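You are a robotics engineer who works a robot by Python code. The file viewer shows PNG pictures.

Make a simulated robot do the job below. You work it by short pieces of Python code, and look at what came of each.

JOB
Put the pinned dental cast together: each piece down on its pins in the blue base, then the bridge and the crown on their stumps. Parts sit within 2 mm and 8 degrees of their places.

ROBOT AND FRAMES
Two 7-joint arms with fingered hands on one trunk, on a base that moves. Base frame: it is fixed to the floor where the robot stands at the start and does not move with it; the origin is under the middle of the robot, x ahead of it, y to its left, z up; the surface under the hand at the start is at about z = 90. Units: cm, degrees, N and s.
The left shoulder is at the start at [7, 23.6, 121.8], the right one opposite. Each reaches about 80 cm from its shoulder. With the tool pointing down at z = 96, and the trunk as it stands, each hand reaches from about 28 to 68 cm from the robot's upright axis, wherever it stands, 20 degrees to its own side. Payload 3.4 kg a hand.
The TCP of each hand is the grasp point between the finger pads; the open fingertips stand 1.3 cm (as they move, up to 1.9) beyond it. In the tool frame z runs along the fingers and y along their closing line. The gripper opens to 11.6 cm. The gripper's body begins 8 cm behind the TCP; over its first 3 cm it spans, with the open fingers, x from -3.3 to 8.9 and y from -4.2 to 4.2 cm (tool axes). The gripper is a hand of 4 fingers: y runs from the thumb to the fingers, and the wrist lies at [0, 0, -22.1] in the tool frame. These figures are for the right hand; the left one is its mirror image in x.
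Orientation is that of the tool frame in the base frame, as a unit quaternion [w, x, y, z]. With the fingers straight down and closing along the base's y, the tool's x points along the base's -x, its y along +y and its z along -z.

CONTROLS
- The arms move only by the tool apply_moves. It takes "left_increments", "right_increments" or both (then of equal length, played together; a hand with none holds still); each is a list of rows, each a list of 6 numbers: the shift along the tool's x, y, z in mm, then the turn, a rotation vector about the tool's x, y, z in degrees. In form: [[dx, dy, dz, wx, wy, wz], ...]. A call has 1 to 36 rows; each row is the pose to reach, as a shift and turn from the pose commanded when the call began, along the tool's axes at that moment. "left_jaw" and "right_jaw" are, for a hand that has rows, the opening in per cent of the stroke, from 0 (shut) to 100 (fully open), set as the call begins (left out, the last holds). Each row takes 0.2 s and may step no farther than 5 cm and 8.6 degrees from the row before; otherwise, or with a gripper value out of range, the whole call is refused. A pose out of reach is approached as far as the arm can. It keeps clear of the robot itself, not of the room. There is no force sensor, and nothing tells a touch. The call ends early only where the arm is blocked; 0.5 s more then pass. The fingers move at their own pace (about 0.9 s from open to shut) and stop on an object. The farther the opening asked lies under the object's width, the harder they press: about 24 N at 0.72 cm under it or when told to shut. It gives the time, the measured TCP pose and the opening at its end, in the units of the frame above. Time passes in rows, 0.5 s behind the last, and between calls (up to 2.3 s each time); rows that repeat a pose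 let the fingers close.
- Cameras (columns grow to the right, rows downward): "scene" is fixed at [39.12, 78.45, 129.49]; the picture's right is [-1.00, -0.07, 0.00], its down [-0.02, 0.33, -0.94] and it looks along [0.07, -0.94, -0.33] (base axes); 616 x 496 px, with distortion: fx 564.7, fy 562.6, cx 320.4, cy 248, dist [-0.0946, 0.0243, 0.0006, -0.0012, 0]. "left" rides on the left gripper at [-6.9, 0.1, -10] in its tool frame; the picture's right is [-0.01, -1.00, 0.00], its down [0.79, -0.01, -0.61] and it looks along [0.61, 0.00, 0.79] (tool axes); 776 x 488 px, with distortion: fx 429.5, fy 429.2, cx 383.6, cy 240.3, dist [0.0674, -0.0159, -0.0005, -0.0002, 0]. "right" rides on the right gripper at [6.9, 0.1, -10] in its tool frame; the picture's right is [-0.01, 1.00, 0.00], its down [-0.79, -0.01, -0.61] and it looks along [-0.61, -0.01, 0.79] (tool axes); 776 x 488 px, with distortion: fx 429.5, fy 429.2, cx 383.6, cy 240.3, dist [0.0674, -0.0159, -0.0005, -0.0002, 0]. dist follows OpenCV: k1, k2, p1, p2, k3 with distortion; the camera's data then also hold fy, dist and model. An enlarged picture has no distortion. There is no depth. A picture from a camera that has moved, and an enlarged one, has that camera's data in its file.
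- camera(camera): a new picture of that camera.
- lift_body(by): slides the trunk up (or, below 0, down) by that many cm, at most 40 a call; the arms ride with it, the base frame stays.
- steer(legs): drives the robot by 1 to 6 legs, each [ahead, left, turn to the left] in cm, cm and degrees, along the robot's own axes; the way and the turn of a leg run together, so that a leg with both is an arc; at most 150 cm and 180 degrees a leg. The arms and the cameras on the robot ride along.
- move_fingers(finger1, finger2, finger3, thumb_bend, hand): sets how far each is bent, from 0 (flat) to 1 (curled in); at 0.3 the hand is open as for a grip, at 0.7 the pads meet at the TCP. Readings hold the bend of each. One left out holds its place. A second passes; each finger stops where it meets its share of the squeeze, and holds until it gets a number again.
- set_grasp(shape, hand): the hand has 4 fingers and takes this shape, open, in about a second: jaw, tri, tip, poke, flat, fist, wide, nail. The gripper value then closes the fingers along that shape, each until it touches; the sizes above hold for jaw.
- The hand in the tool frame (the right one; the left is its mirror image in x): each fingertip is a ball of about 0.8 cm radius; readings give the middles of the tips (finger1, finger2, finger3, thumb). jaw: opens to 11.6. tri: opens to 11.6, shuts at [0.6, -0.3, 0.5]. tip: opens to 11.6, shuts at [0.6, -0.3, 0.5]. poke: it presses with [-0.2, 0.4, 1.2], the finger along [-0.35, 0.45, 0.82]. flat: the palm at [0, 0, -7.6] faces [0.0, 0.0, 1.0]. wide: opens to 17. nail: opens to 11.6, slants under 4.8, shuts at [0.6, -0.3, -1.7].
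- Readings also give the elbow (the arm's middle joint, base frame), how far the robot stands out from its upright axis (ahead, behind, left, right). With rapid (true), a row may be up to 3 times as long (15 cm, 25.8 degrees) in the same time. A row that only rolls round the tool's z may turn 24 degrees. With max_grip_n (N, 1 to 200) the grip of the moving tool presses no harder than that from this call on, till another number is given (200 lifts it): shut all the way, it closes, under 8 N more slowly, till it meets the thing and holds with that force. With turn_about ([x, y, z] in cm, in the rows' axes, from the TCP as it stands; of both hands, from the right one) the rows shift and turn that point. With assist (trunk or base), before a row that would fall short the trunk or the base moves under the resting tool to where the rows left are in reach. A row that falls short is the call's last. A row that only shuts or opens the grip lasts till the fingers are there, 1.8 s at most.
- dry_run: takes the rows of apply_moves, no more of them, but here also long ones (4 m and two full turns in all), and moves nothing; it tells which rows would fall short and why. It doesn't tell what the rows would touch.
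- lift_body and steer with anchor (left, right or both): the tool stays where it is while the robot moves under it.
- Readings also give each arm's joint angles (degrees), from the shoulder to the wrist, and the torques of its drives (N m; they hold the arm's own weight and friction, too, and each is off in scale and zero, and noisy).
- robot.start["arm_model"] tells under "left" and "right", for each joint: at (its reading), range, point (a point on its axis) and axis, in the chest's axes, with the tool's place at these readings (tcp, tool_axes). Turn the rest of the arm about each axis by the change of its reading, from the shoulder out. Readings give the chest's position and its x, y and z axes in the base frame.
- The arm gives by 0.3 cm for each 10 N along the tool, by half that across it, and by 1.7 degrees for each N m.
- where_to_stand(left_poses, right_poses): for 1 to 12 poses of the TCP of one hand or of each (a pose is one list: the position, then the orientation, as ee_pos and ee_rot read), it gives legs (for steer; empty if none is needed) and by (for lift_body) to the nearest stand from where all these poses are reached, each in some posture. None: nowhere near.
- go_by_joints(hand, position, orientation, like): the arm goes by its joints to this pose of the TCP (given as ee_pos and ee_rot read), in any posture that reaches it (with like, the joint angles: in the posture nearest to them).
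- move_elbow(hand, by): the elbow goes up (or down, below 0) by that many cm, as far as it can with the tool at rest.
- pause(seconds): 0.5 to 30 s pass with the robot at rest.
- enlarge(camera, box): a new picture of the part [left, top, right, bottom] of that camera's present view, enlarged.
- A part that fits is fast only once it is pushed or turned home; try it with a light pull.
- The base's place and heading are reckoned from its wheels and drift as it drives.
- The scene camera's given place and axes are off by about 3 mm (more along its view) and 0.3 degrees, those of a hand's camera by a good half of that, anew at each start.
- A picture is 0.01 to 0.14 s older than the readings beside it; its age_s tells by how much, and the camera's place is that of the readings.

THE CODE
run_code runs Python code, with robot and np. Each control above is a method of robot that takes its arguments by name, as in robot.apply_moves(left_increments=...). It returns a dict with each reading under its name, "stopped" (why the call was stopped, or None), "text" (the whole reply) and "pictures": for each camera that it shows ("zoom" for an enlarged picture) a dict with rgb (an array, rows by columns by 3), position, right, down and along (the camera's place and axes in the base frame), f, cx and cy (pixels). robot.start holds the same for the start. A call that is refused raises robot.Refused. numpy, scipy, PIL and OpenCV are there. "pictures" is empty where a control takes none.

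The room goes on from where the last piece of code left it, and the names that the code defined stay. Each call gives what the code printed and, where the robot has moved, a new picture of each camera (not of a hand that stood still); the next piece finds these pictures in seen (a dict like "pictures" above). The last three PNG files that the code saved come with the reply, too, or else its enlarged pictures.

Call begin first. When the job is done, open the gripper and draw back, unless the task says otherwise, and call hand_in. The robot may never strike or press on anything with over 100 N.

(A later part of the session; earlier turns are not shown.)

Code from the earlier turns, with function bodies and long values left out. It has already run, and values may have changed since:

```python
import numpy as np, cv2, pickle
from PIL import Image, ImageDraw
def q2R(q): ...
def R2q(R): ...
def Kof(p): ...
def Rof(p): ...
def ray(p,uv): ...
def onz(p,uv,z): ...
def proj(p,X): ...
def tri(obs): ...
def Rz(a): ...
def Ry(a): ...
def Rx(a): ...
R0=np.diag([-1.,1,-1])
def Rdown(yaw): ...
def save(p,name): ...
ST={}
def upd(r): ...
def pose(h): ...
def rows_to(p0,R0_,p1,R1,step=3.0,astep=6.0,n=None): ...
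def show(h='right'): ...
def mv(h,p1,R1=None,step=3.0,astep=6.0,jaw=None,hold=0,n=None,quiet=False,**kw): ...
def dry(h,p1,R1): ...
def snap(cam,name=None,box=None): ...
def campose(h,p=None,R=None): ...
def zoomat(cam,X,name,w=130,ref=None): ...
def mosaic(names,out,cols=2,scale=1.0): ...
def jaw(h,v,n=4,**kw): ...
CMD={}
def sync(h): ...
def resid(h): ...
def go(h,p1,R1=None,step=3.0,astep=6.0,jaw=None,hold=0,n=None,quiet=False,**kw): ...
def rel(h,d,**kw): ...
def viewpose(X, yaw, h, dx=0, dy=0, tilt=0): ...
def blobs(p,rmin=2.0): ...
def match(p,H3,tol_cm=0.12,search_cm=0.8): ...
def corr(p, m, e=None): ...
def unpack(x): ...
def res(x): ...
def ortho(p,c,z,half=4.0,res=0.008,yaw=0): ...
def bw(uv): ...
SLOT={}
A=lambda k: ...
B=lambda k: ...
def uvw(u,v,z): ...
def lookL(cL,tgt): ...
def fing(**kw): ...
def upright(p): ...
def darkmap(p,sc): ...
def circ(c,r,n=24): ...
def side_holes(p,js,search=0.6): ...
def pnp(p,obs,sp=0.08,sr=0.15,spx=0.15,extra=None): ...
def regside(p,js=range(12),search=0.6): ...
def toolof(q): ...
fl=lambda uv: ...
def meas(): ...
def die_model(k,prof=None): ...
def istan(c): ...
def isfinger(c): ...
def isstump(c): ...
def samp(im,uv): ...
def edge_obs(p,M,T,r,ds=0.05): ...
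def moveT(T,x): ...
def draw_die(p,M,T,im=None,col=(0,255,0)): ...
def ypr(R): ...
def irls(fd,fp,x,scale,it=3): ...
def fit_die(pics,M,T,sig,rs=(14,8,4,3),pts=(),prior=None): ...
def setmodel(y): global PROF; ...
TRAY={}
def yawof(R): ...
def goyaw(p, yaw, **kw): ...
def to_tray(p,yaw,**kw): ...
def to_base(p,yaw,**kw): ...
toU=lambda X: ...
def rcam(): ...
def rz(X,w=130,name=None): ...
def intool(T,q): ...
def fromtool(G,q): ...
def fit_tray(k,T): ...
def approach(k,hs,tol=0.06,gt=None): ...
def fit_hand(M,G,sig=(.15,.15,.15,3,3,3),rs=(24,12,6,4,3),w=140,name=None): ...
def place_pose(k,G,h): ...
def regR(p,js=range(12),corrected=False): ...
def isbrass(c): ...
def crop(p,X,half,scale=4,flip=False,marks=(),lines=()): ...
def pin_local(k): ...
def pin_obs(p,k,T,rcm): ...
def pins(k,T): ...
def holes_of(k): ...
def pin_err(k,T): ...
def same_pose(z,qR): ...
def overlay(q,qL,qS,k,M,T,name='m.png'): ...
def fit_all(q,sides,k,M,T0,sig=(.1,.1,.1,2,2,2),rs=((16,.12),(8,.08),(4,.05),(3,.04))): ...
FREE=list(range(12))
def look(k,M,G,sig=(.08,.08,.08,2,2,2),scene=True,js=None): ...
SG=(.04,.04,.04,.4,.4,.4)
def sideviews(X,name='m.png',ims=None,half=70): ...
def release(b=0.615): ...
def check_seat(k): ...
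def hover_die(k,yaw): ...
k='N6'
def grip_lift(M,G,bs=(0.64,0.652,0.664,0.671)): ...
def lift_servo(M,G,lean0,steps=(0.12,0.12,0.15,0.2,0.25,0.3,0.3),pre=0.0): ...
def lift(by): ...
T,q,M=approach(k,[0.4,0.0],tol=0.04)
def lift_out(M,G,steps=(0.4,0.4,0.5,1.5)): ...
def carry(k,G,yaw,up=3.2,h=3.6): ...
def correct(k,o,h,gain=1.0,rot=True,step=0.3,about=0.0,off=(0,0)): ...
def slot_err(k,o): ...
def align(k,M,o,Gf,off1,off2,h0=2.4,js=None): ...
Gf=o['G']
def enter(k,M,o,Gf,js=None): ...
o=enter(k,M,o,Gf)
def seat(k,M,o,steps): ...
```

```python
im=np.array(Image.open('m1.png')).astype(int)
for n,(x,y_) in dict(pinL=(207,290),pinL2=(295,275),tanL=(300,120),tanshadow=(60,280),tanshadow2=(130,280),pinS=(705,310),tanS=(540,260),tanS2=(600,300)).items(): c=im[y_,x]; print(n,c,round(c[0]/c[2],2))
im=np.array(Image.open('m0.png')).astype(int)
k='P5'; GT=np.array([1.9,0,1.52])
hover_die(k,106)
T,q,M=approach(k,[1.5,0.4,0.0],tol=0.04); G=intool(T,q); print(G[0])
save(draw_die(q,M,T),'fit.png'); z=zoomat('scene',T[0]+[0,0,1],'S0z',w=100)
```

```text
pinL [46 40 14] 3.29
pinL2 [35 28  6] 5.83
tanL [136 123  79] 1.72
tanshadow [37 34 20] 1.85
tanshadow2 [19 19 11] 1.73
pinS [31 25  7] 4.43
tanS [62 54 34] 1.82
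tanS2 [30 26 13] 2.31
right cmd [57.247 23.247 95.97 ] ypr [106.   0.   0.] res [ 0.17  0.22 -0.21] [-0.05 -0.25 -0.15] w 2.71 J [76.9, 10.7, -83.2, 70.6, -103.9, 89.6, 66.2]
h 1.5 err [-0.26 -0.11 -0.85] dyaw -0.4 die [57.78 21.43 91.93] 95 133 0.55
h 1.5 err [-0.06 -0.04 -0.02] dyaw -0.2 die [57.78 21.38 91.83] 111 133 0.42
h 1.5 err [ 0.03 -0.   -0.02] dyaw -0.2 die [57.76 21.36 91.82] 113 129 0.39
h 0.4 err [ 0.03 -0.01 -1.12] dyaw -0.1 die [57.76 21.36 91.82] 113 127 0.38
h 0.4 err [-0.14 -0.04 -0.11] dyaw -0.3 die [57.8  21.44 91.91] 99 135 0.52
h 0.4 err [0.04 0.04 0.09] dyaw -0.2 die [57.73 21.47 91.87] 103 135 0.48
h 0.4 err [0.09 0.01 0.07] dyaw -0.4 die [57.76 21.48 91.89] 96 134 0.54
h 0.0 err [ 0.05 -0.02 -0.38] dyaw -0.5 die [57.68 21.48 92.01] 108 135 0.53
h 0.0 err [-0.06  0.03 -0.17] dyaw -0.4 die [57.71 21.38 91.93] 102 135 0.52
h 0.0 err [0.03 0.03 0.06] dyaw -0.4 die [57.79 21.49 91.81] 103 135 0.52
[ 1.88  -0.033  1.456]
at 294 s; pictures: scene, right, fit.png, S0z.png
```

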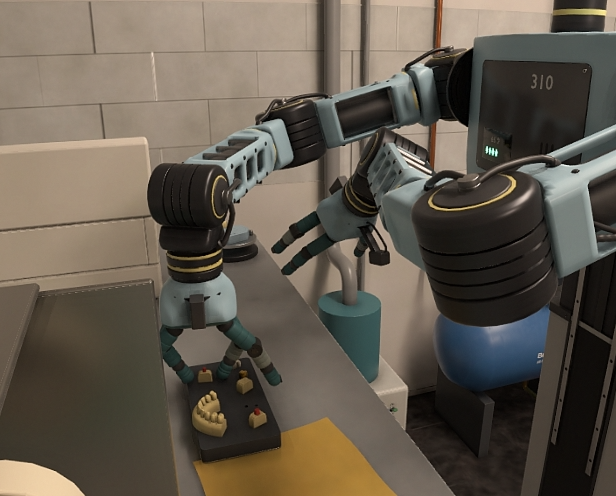

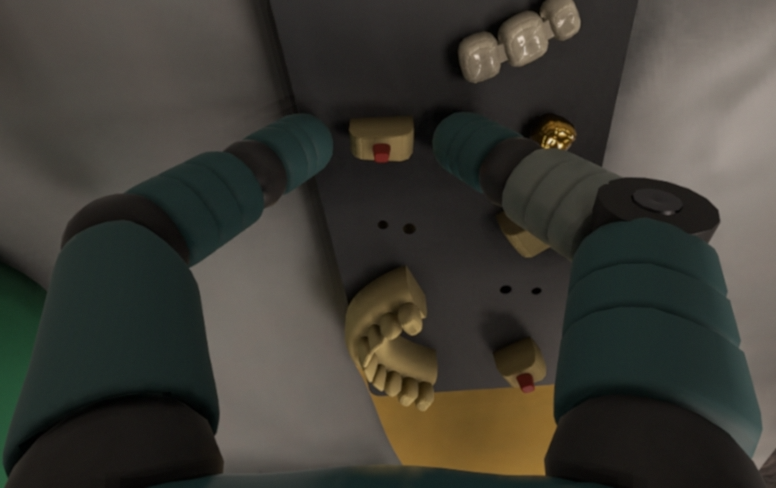

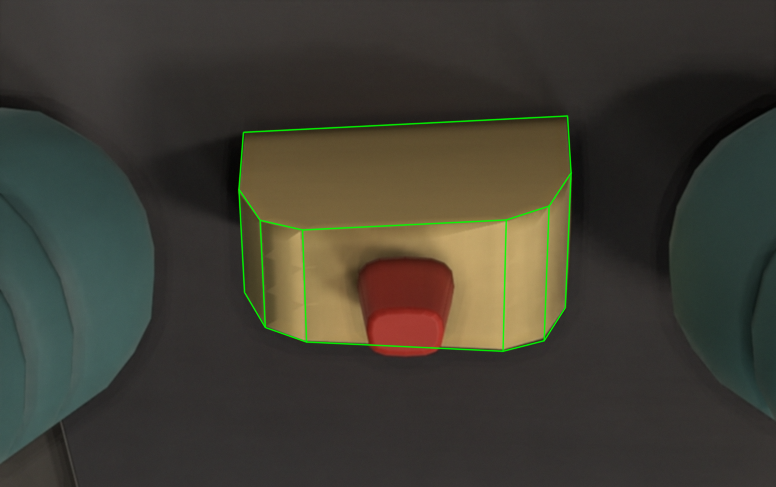

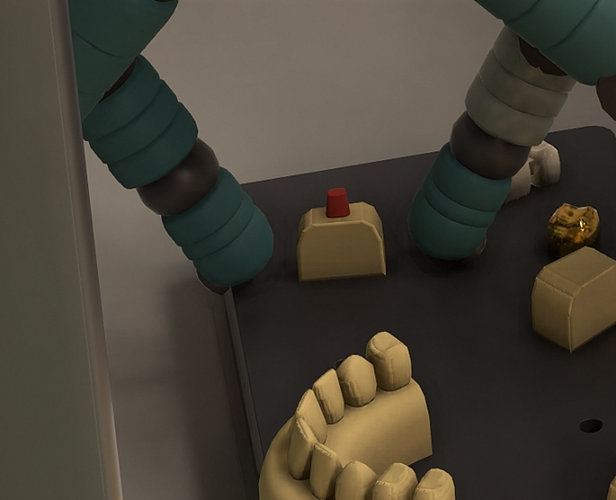

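```python
def isbrass(c):
    c=np.asarray(c,float); r,g,b=c[...,0],c[...,1],c[...,2]
    return (r>2.25*b)&(g>1.7*b)&(r>18)&(r>=g)
lift(0.05); G,T,q=fit_hand(M,G)
def close_die(M,G):
    y0=G[0][1]; s=y0/14.5*0.7
    for b1,bt in ((0.64,0.64),(0.652,0.652),(0.665,0.662)):
        fing(finger1=b1-s,thumb_bend=bt+s); G,T,q=fit_hand(M,G)
    return G
G=close_die(M,G)
G,T=lift_out(M,G,steps=(0.4,0.4,0.4,0.5,1.5))
```

```text
in hand [ 1.896 -0.012  1.425] ypr [89.54 -0.03  0.66] 101 135 0.37
tips [[1.88, 1.58, 0.4], [-1.89, 7.94, -0.18], [-1.88, -7.93, -0.23], [1.78, -1.77, 0.37]] bend [0.64, 0.16, 0.15, 0.63] w 1.94
in hand [ 1.896 -0.048  1.475] ypr [89.44 -0.18  0.7 ] 100 119 0.31
tips [[1.98, 1.43, 0.35], [-1.89, 7.94, -0.18], [-1.88, -7.93, -0.23], [1.81, -1.61, 0.41]] bend [0.66, 0.16, 0.15, 0.63] w 1.62
in hand [ 1.803 -0.1    1.487] ypr [93.22 -3.27  1.21] 81 98 0.17
tips [[1.89, 1.48, 0.48], [-1.89, 7.94, -0.18], [-1.88, -7.93, -0.23], [1.85, -1.42, 0.52]] bend [0.65, 0.16, 0.15, 0.67] w 1.37
in hand [1.814 0.075 1.554] ypr [91.47  0.91  0.98] 67 89 0.21
in hand [1.997 0.143 1.646] ypr [90.2  -0.31  5.59] 35 39 0.14
in hand [2.04  0.199 1.695] ypr [90.68 -0.57  4.58] 35 40 0.13
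in hand [2.236 0.196 1.758] ypr [90.47 -0.16  4.76] 31 40 0.15
slipping
at 302 s; pictures: scene, right, left, fit.png, S0z.png
```

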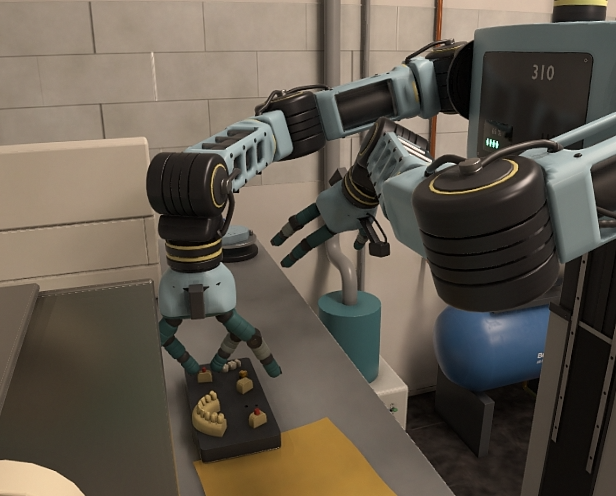

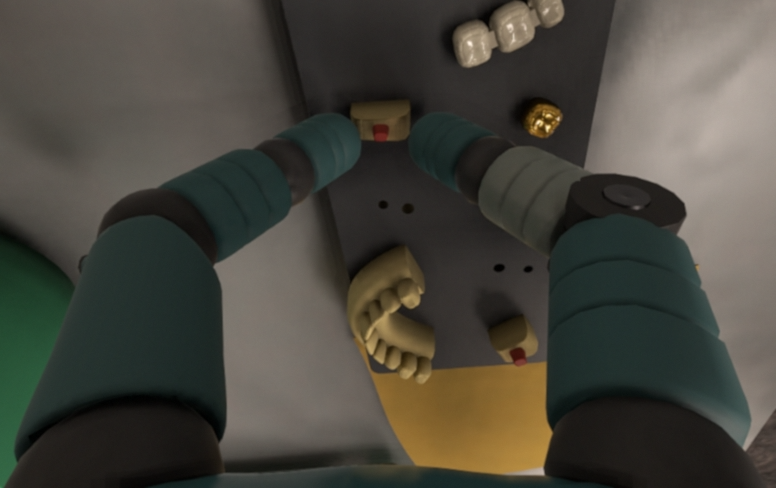

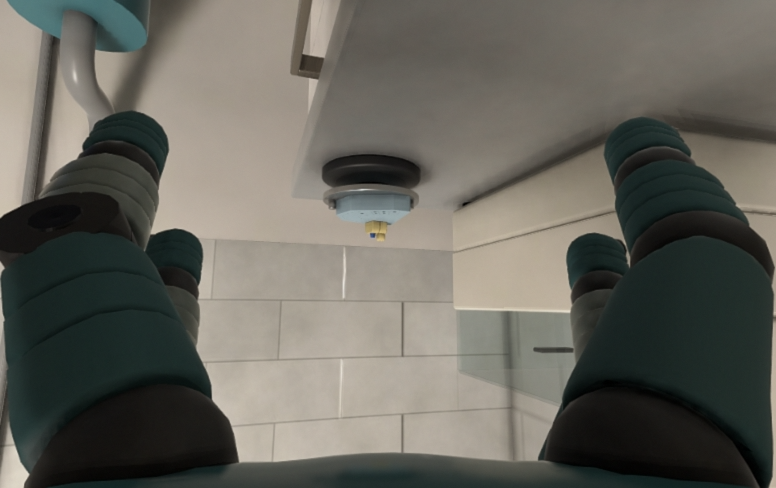

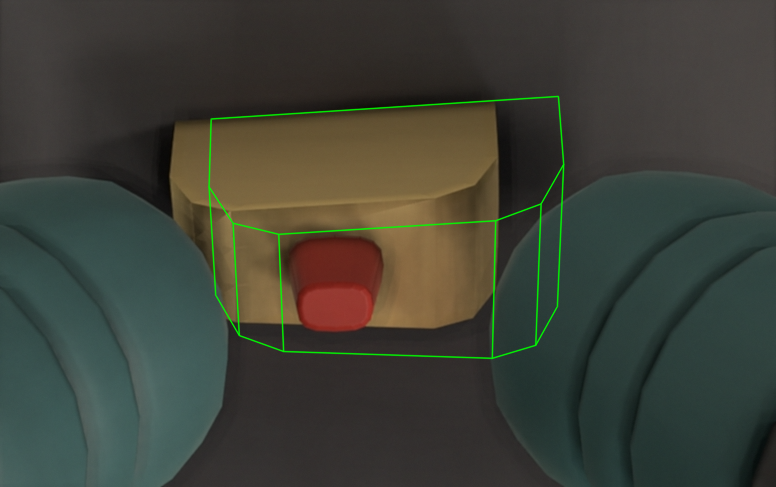

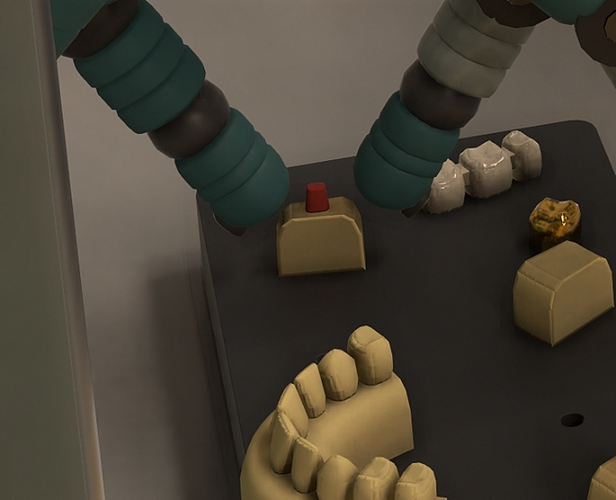

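```python
def approach(k,hs,tol=0.06,gt=None,rel_yaw=90,ztol=0.06):
    gt=GT if gt is None else gt
    c,a=TRAY[k]; T=(c,Rz(a))
    for h in hs:
        for it in range(5):
            T2,inf,q,M=fit_tray(k,T); pt,Rt=toolof(q)
            err=T2[0]+[0,0,h]-(pt+Rt@gt)
            dy=(ypr(T2[1])[0]-rel_yaw-yawof(Rt)+90)%180-90
            assert inf['inl']>30 and np.linalg.norm(T2[0]-c)<0.6,(inf,T2[0])
            if np.linalg.norm(err[:2])<(tol if h==hs[-1] else 0.1) and abs(err[2])<(ztol if h==hs[-1] else 0.15) and abs(dy)<1.0 or it==4: break
            R1=Rz(dy)@CMD['right'][1] if abs(dy)>0.7 else CMD['right'][1]
            p1=CMD['right'][0]+err*(0.75 if np.linalg.norm(err)<0.2 else 1)+(CMD['right'][1]-R1)@gt
            go('right',p1,R1,step=0.5,hold=1,quiet=True)
        print('h',h,'err',err.round(2),'dyaw',round(dy,1),'die',T2[0].round(2),inf['inl'],inf['n'],inf['med'])
    return T2,q,M
rel('right',[0,0,4],step=1,quiet=True); lift(-1.25)
fing(finger1=0.635,thumb_bend=0.635,finger2=0.21,finger3=0.21)
GT=np.array([1.9,0,1.57]); c,a=TRAY[k]
goyaw(c+[-0.1,0,5]-Rdown(196)@GT,196); goyaw(c+[-0.1,0,2.5]-Rdown(196)@GT,196,hold=2)
T,q,M=approach(k,[1.6],rel_yaw=0); save(draw_die(q,M,T),'fit.png')
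pt,Rt=pose('right'); print([toU(pt+Rt@np.array(t)).round(1).tolist() for t in ST['right_fingertips']],{kk:toU(v[0]).round(1) for kk,v in TRAY.items()})
```

```text
tips [[1.88, 1.75, 0.45], [-1.89, 7.55, 0.11], [-1.98, -7.5, 0.15], [1.88, -1.92, 0.57]] bend [0.63, 0.21, 0.2, 0.63] w 2.13
right cmd [55.945 20.897 98.52 ] ypr [-164.    0.    0.] res [ 0.06  0.24 -0.29] [ 0.26 -0.19 -0.26] w 2.15 J [81.7, 17.2, -86.5, 81.5, -98.2, 89.6, -18.9]
right cmd [55.945 20.897 96.02 ] ypr [-164.    0.    0.] res [ 0.15  0.25 -0.18] [ 0.11  0.02 -0.26] w 2.15 J [79.6, 16.8, -88.0, 80.3, -99.9, 87.2, -19.3]
h 1.6 err [0.04 0.03 0.03] dyaw 0.6 die [57.73 21.42 91.83] 86 103 0.55
[[61.2, -4.7, 94.5], [56.7, -10.0, 94.8], [58.5, 5.0, 94.8], [61.7, -1.1, 94.4]] {'P5': array([61.6, -3. , 92. ]), 'M7': array([57.4,  7.3, 92. ]), 'N6': array([57.2,  4. , 92. ]), 'N7': array([61.5,  0.5, 92. ]), 'M6': array([57.4,  0.4, 92. ])}
at 311 s; pictures: scene, right, left, fit.png
```

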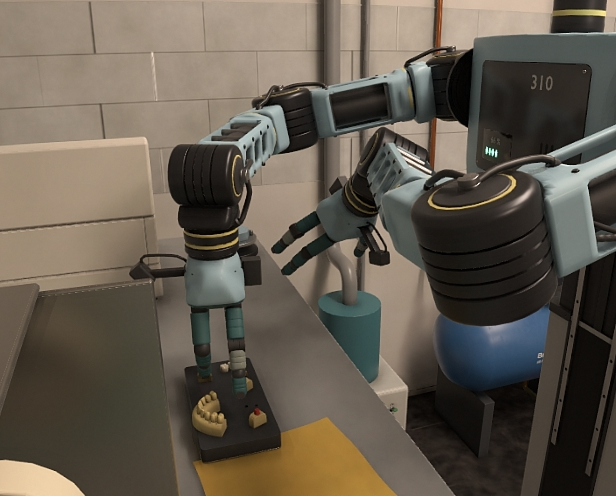

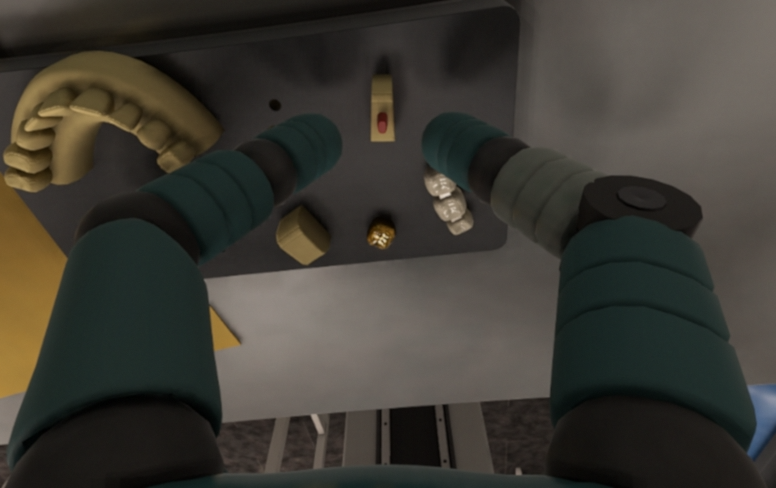

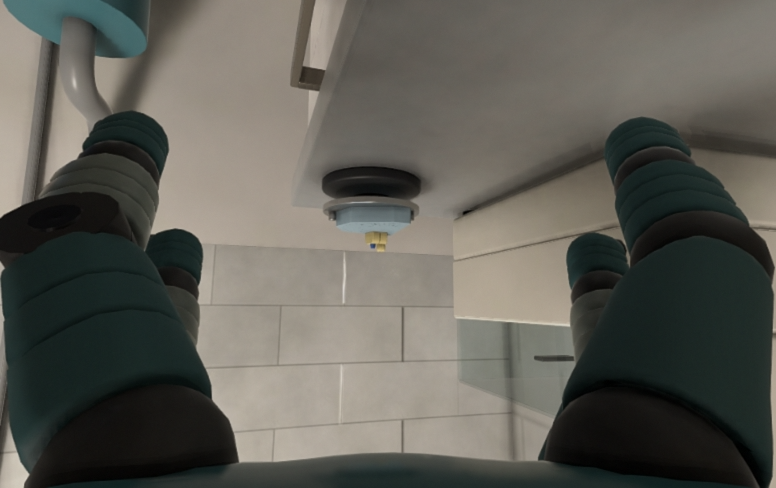

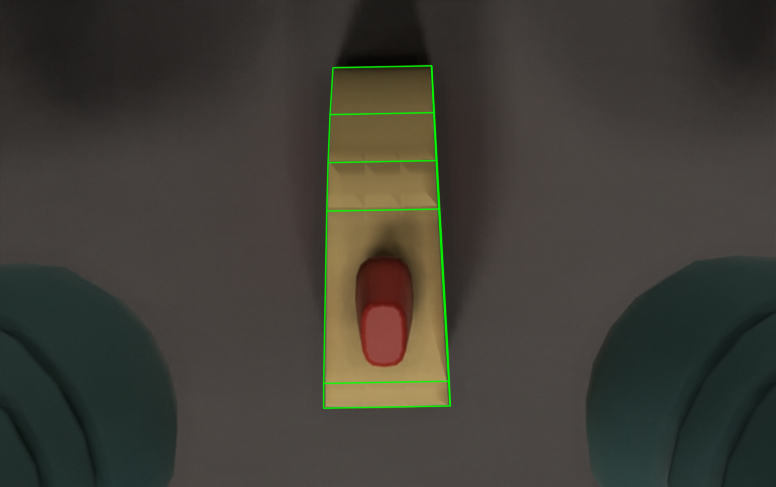

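```python
T,q,M=approach(k,[0.4,0.0],rel_yaw=0,tol=0.045,ztol=0.04); G=intool(T,q); print(G[0])
s=G[0][1]/14.5*0.7; ims=[]
for b in (0.655,0.672,0.682,0.690):
    fing(finger1=b-s,thumb_bend=b+s-0.001); G,T,q=fit_hand(M,G); ims.append(draw_die(q,M,T)[:,100:680])
lift(0.4); G,T,q=fit_hand(M,G); ims.append(draw_die(q,M,T)[:,100:680])
mosaic(ims,'m.png',cols=3,scale=0.8); z=zoomat('scene',T[0]+[0,0,0.5],'S0z',w=100)
```

```text
h 0.4 err [ 0.02 -0.01  0.1 ] dyaw 0.7 die [57.62 21.52 91.87] 77 103 0.62
h 0.0 err [-0.02 -0.    0.03] dyaw 0.7 die [57.74 21.44 91.89] 75 103 0.65
[ 1.876 -0.002  1.544]
tips [[1.97, 1.46, 0.46], [-1.89, 7.55, 0.11], [-1.98, -7.5, 0.15], [1.93, -1.62, 0.58]] bend [0.65, 0.21, 0.21, 0.65] w 1.55
in hand [ 1.826 -0.005  1.627] ypr [ 0.31  4.21 -0.25] 106 112 0.24
tips [[1.88, 1.17, 0.5], [-1.89, 7.55, 0.11], [-1.98, -7.5, 0.15], [1.89, -1.32, 0.49]] bend [0.67, 0.21, 0.21, 0.67] w 1.0
in hand [1.827 0.003 1.64 ] ypr [0.6  4.9  0.18] 101 102 0.28
tips [[1.92, 1.06, 0.54], [-1.89, 7.55, 0.11], [-1.98, -7.5, 0.15], [1.91, -1.08, 0.47]] bend [0.68, 0.21, 0.21, 0.69] w 0.73
in hand [1.83  0.021 1.692] ypr [ 0.75  8.03 -0.04] 75 76 0.22
tips [[1.91, 0.93, 0.39], [-1.89, 7.55, 0.11], [-1.98, -7.5, 0.15], [1.91, -1.08, 0.47]] bend [0.69, 0.21, 0.21, 0.68] w 0.5
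in hand [ 1.838 -0.138  1.651] ypr [-2.16  9.75 -1.42] 35 53 0.42
in hand [ 1.825 -0.14   1.743] ypr [-2.39  9.5  -1.24] 11 11 0.08
at 318 s; pictures: scene, right, left, m.png, S0z.png
```

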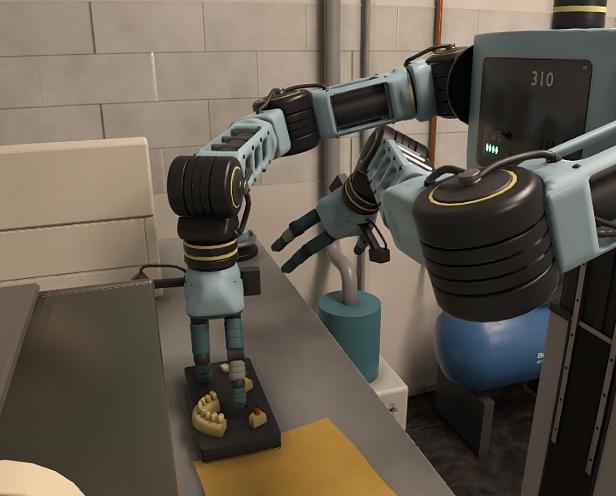

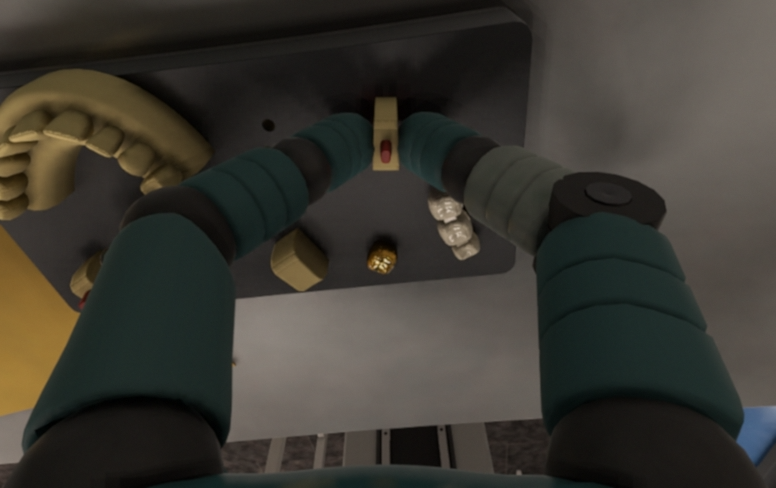

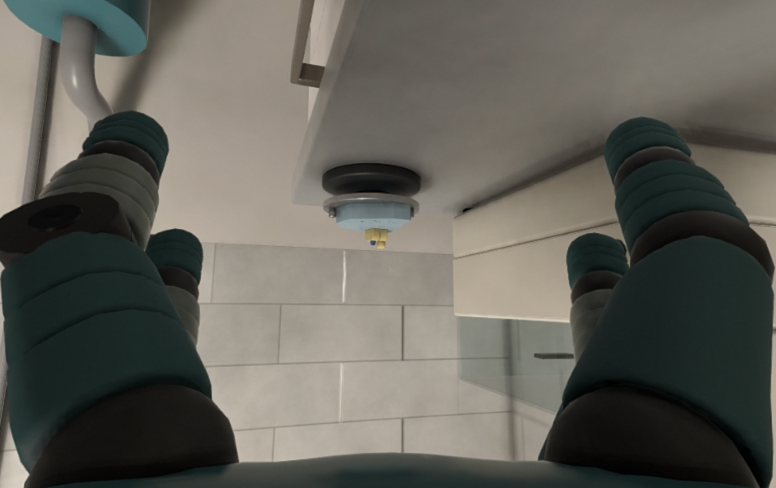

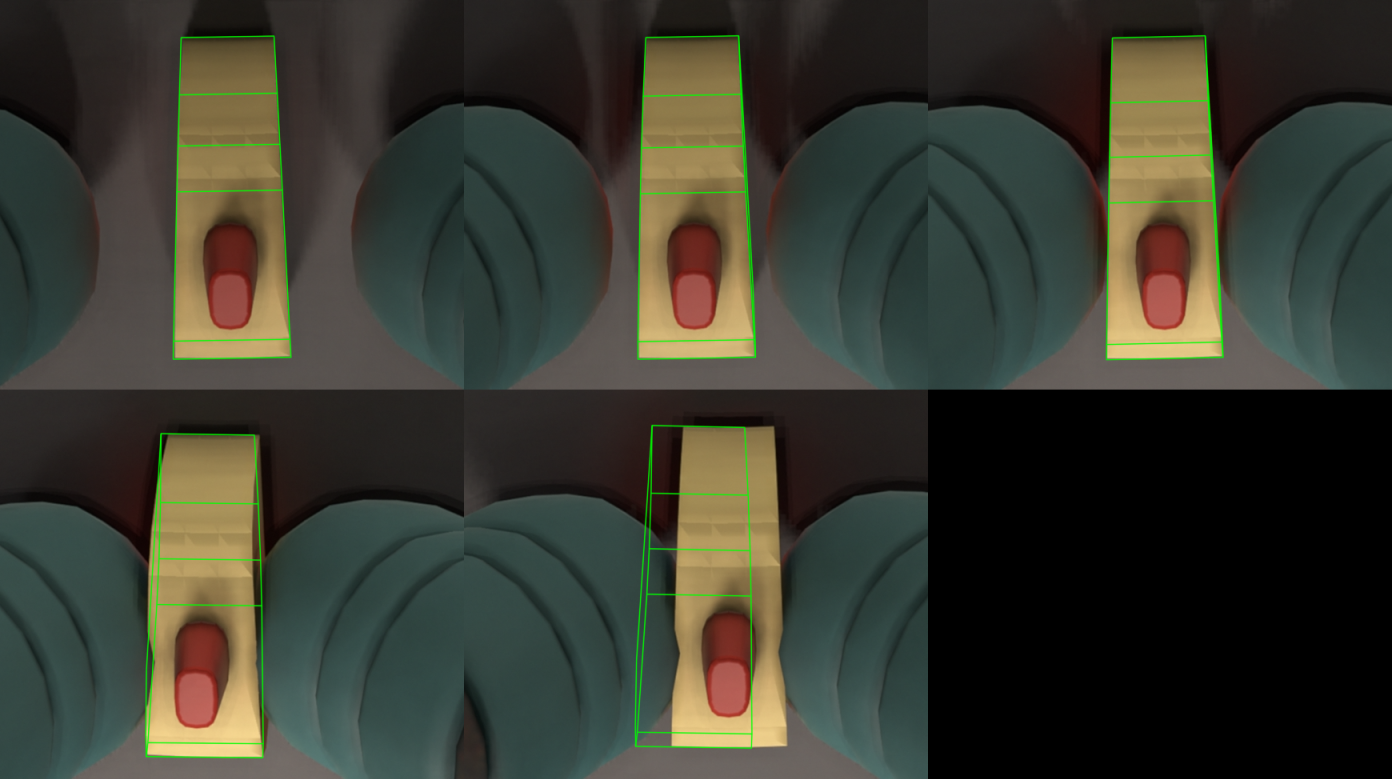

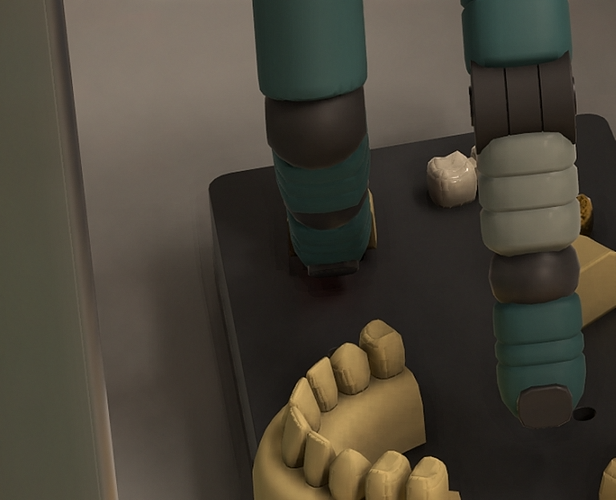

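```python
Gp=(np.array([1.88,0.03,1.58]),R0@Rz(0.5)); ims=[]
for by in (0,0.4,0.4,0.5,1.5):
    if by: lift(by)
    G,T,q=fit_hand(M,Gp,sig=(.1,.15,.1,.5,.5,3),rs=(40,20,10,5,3)); ims.append(draw_die(q,M,T)[:,100:680])
    if G[0][2]>1.85: break
mosaic(ims,'m.png',cols=3,scale=0.8); z=zoomat('scene',T[0]+[0,0,-0.5],'S0z',w=100)
```

```text
in hand [1.732 0.082 1.715] ypr [-0.05  0.16  0.45] 48 54 0.39
in hand [1.816 0.079 1.565] ypr [-0.35  0.5   0.31] 89 99 0.31
in hand [1.826 0.079 1.55 ] ypr [-0.43  0.48  0.3 ] 79 97 0.42
in hand [1.772 0.082 1.642] ypr [-0.23  0.17  0.51] 78 91 0.32
in hand [1.832 0.079 1.542] ypr [-0.4   0.59  0.23] 83 99 0.34
at 321 s; pictures: scene, right, left, m.png, S0z.png
```

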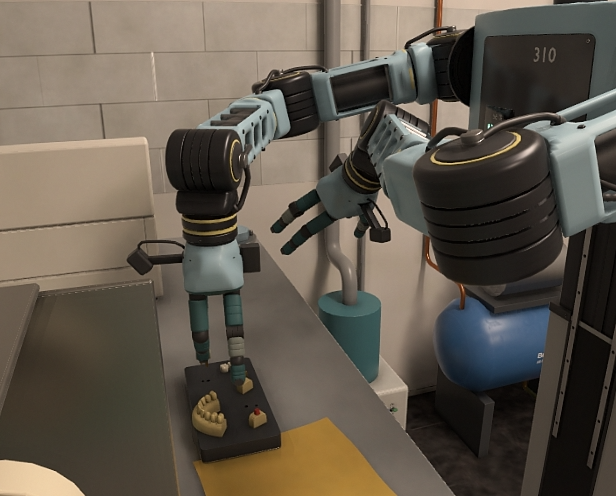

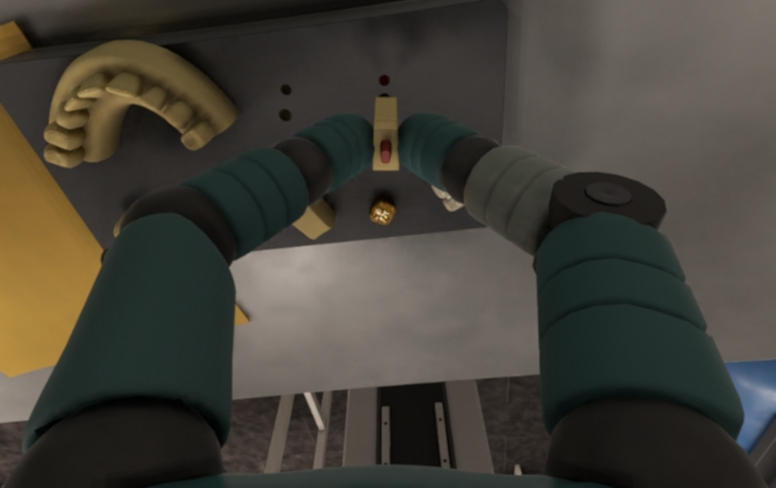

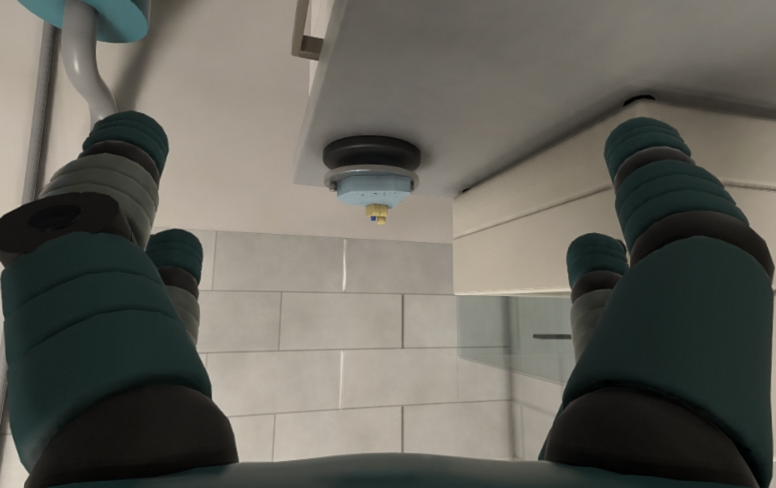

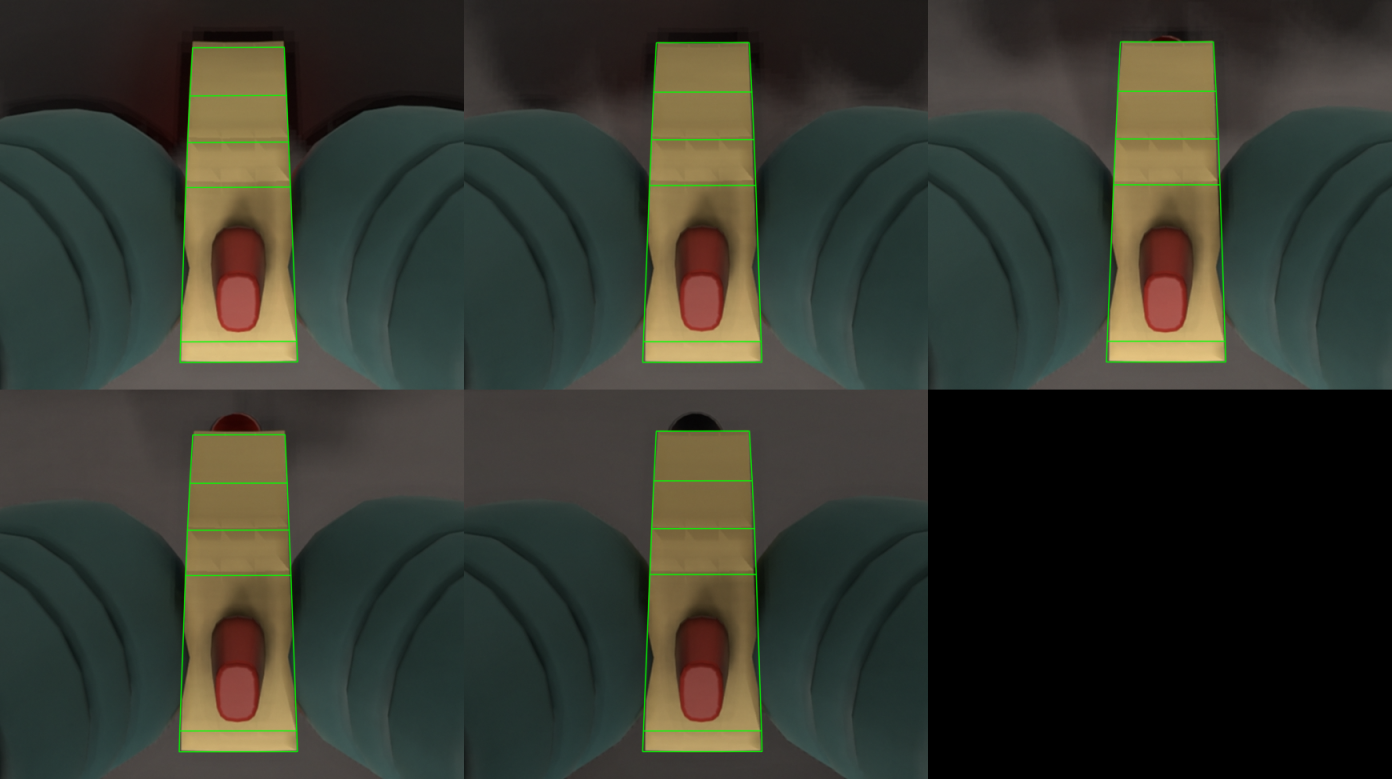

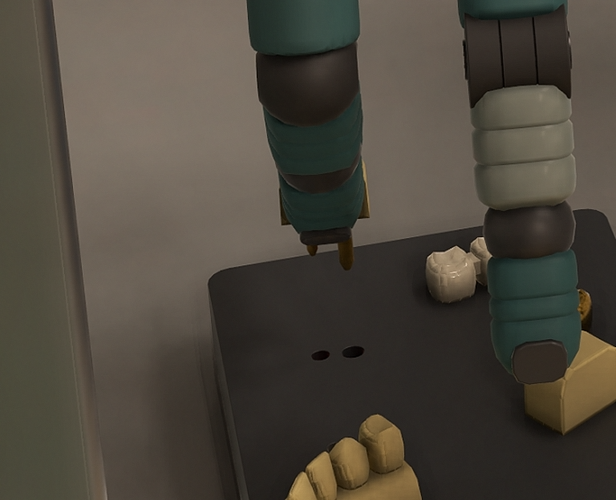

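```python
G=(np.array([1.83,0.08,1.55]),G[1])
carry(k,G,138.5)
o=look(k,M,G,(.1,.1,.1,2,2,2)); print(o['inf'])
overlay(o['q'],o['qL'],o['qS'],k,M,o['T'])
```

```text
right cmd [ 63.471 -25.758 100.361] ypr [138.5   0.    0. ] res [ 0.01  0.39 -0.28] [-0.04 -0.11  0.13] w 0.51 J [73.7, 93.5, -78.2, 104.0, -90.2, 85.3, -15.0]
h 3.53 long [0.036 0.367 2.222] short [0.031 0.371 2.633] ypr [-0.07  0.98  0.08] G [1.88 0.07 1.48] n [90, 51, 81] 215 holes 7 [8, 8] rms 0.02 [0.07, 0.17]
{'n': [90, 51, 81], 'inl': 215, 'nuis': array([-1.361, -0.007,  0.025, -0.009]), 'sd': array([0.003, 0.004, 0.002, 0.286, 0.283, 0.147])}
at 336 s; pictures: scene, right, left, m.png
```

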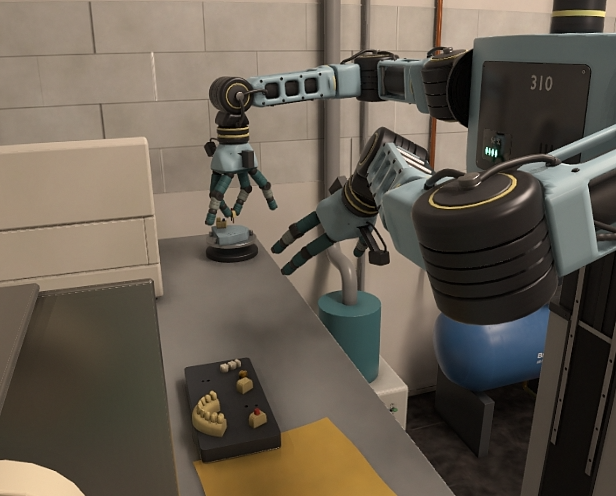

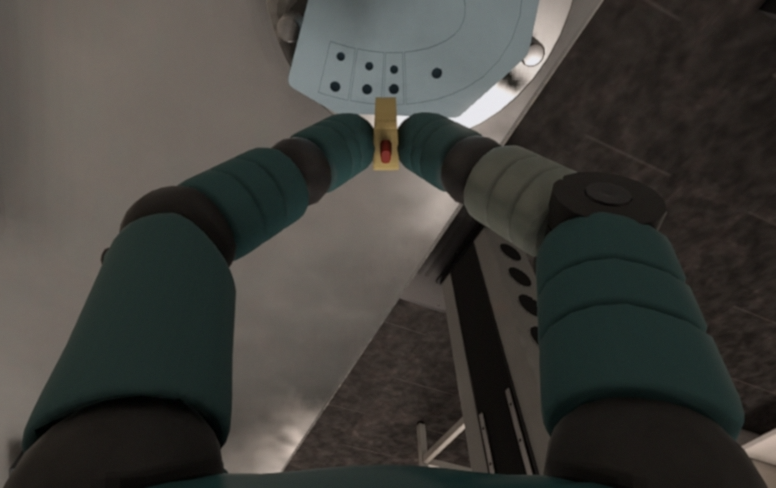

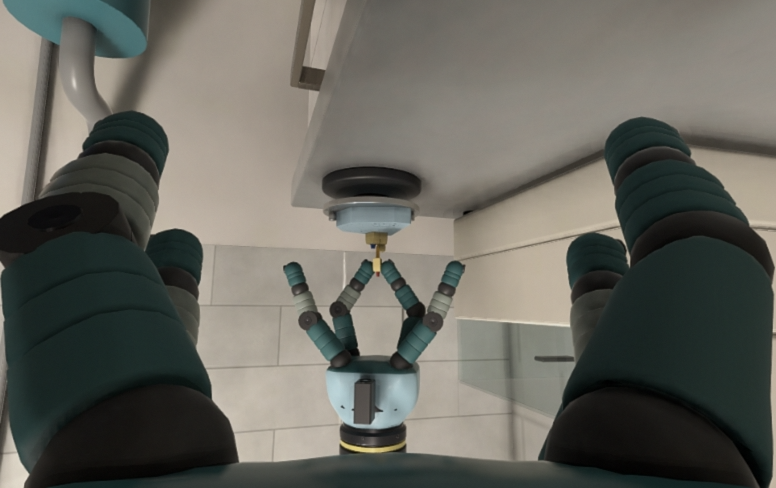

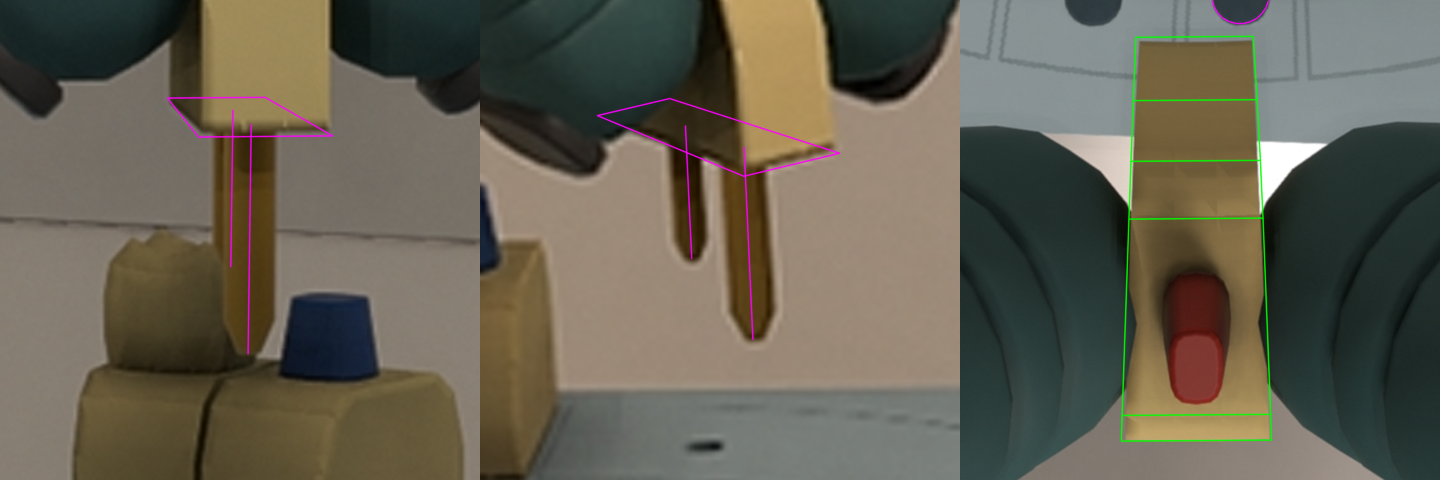

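```python
Gf=o['G']
o=align(k,M,o,Gf,(0,0),(0,0),h0=2.0)
if np.abs(o['e'][:,:2]).max()<0.055: o=enter(k,M,o,Gf)
```

```text
h 2.09 long [ 0.139 -0.1    0.785] short [ 0.137 -0.096  1.191] ypr [-0.07  0.57  0.31] G [1.88 0.08 1.49] n [88, 53, 81] 188 holes 4 [8, 7] rms 0.11 [0.1, 0.14]
h 2.00 long [ 0.075 -0.023  0.695] short [ 0.073 -0.024  1.096] ypr [-0.11  0.14 -0.13] G [1.87 0.07 1.49] n [95, 56, 81] 202 holes 4 [8, 7] rms 0.03 [0.12, 0.14]
h 1.96 long [0.021 0.051 0.659] short [0.02  0.051 1.06 ] ypr [-0.09  0.1   0.  ] G [1.88 0.07 1.46] n [88, 51, 81] 191 holes 5 [8, 7] rms 0.02 [0.11, 0.15]
h 1.58 long [-0.133  0.01   0.274] short [-0.135  0.012  0.676] ypr [-0.04  0.23  0.07] G [1.88 0.07 1.47] n [81, 54, 81] 194 holes 4 [8, 8] rms 0.02 [0.61, 0.27]
h 1.50 long [-0.013  0.003  0.196] short [-0.013  0.001  0.595] ypr [-0.11 -0.15 -0.09] G [1.87 0.07 1.45] n [79, 51, 81] 188 holes 3 [7, 8] rms 0.01 [0.21, 0.26]
[[0.012 0.006]
 [0.011 0.008]]
h 1.01 long [ 0.047  0.023 -0.279] short [0.047 0.019 0.107] ypr [-0.2  -1.27 -0.26] G [1.87 0.07 1.42] n [82, 51, 71] 188 holes 2 [7, 7] rms 0.07 [0.57, 0.47]
h 0.64 long [ 0.093 -0.048 -0.657] short [ 0.089 -0.053 -0.267] ypr [-0.53 -0.94 -0.53] G [1.86 0.06 1.36] n [65, 23, 30] 110 holes 1 [5, 6] rms 0.0 [0.53, 0.68]
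at 342 s; pictures: scene, right, m.png, m0.png, m1.png
```

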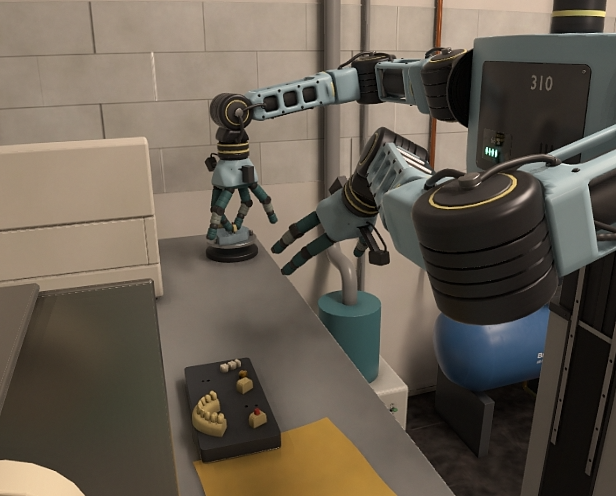

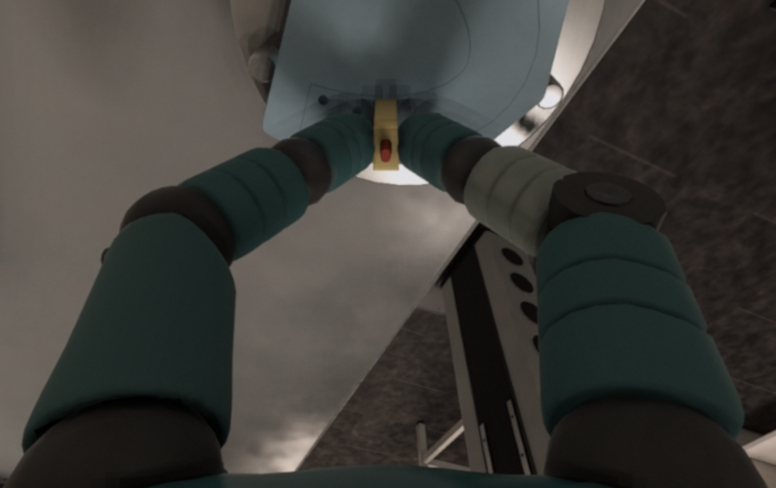

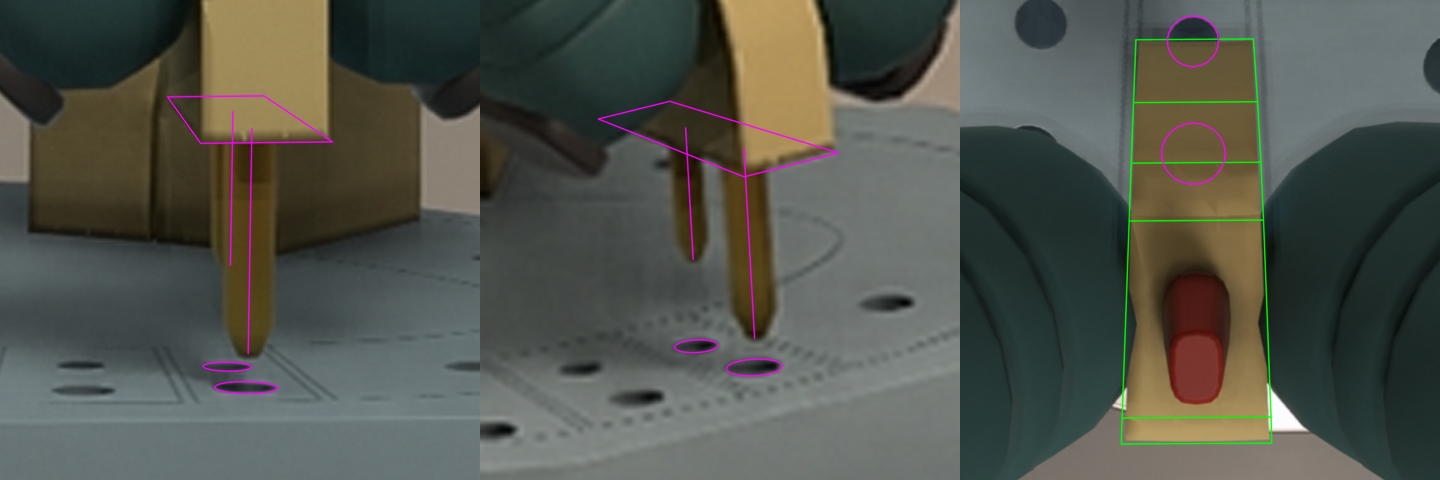

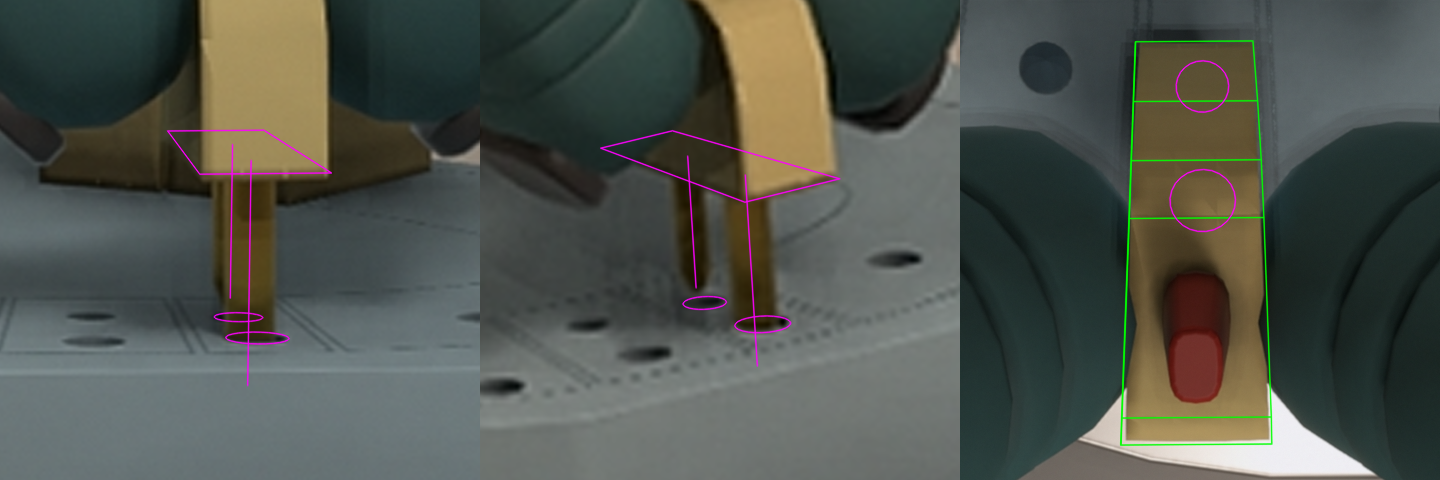

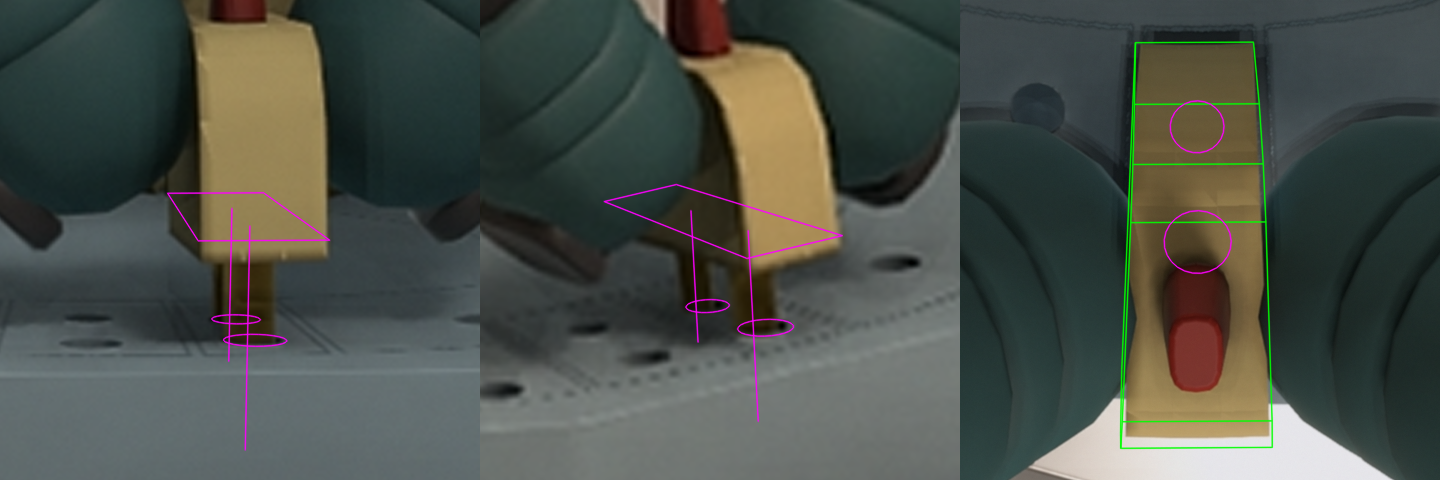

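```python
ims=[]
for dz in (0.3,0.22):
    rel('right',[0,0,-dz],step=0.12,hold=1,quiet=True); print(pose('right')[0],resid('right')[0].round(2),ST['right_joint torques'][:3])
    sideviews(SLOT[k]['c']+[0,0,0.6],ims=ims)
mosaic(ims,'m.png',cols=3)
```

```text
[ 63.37 -25.76  96.88] [ 0.02  0.35 -0.28] [6.81, 3.64, 5.62]
[ 63.52 -25.6   96.68] [ 0.17  0.51 -0.26] [6.38, 3.43, 5.21]
at 344 s; pictures: scene, right, m.png
```

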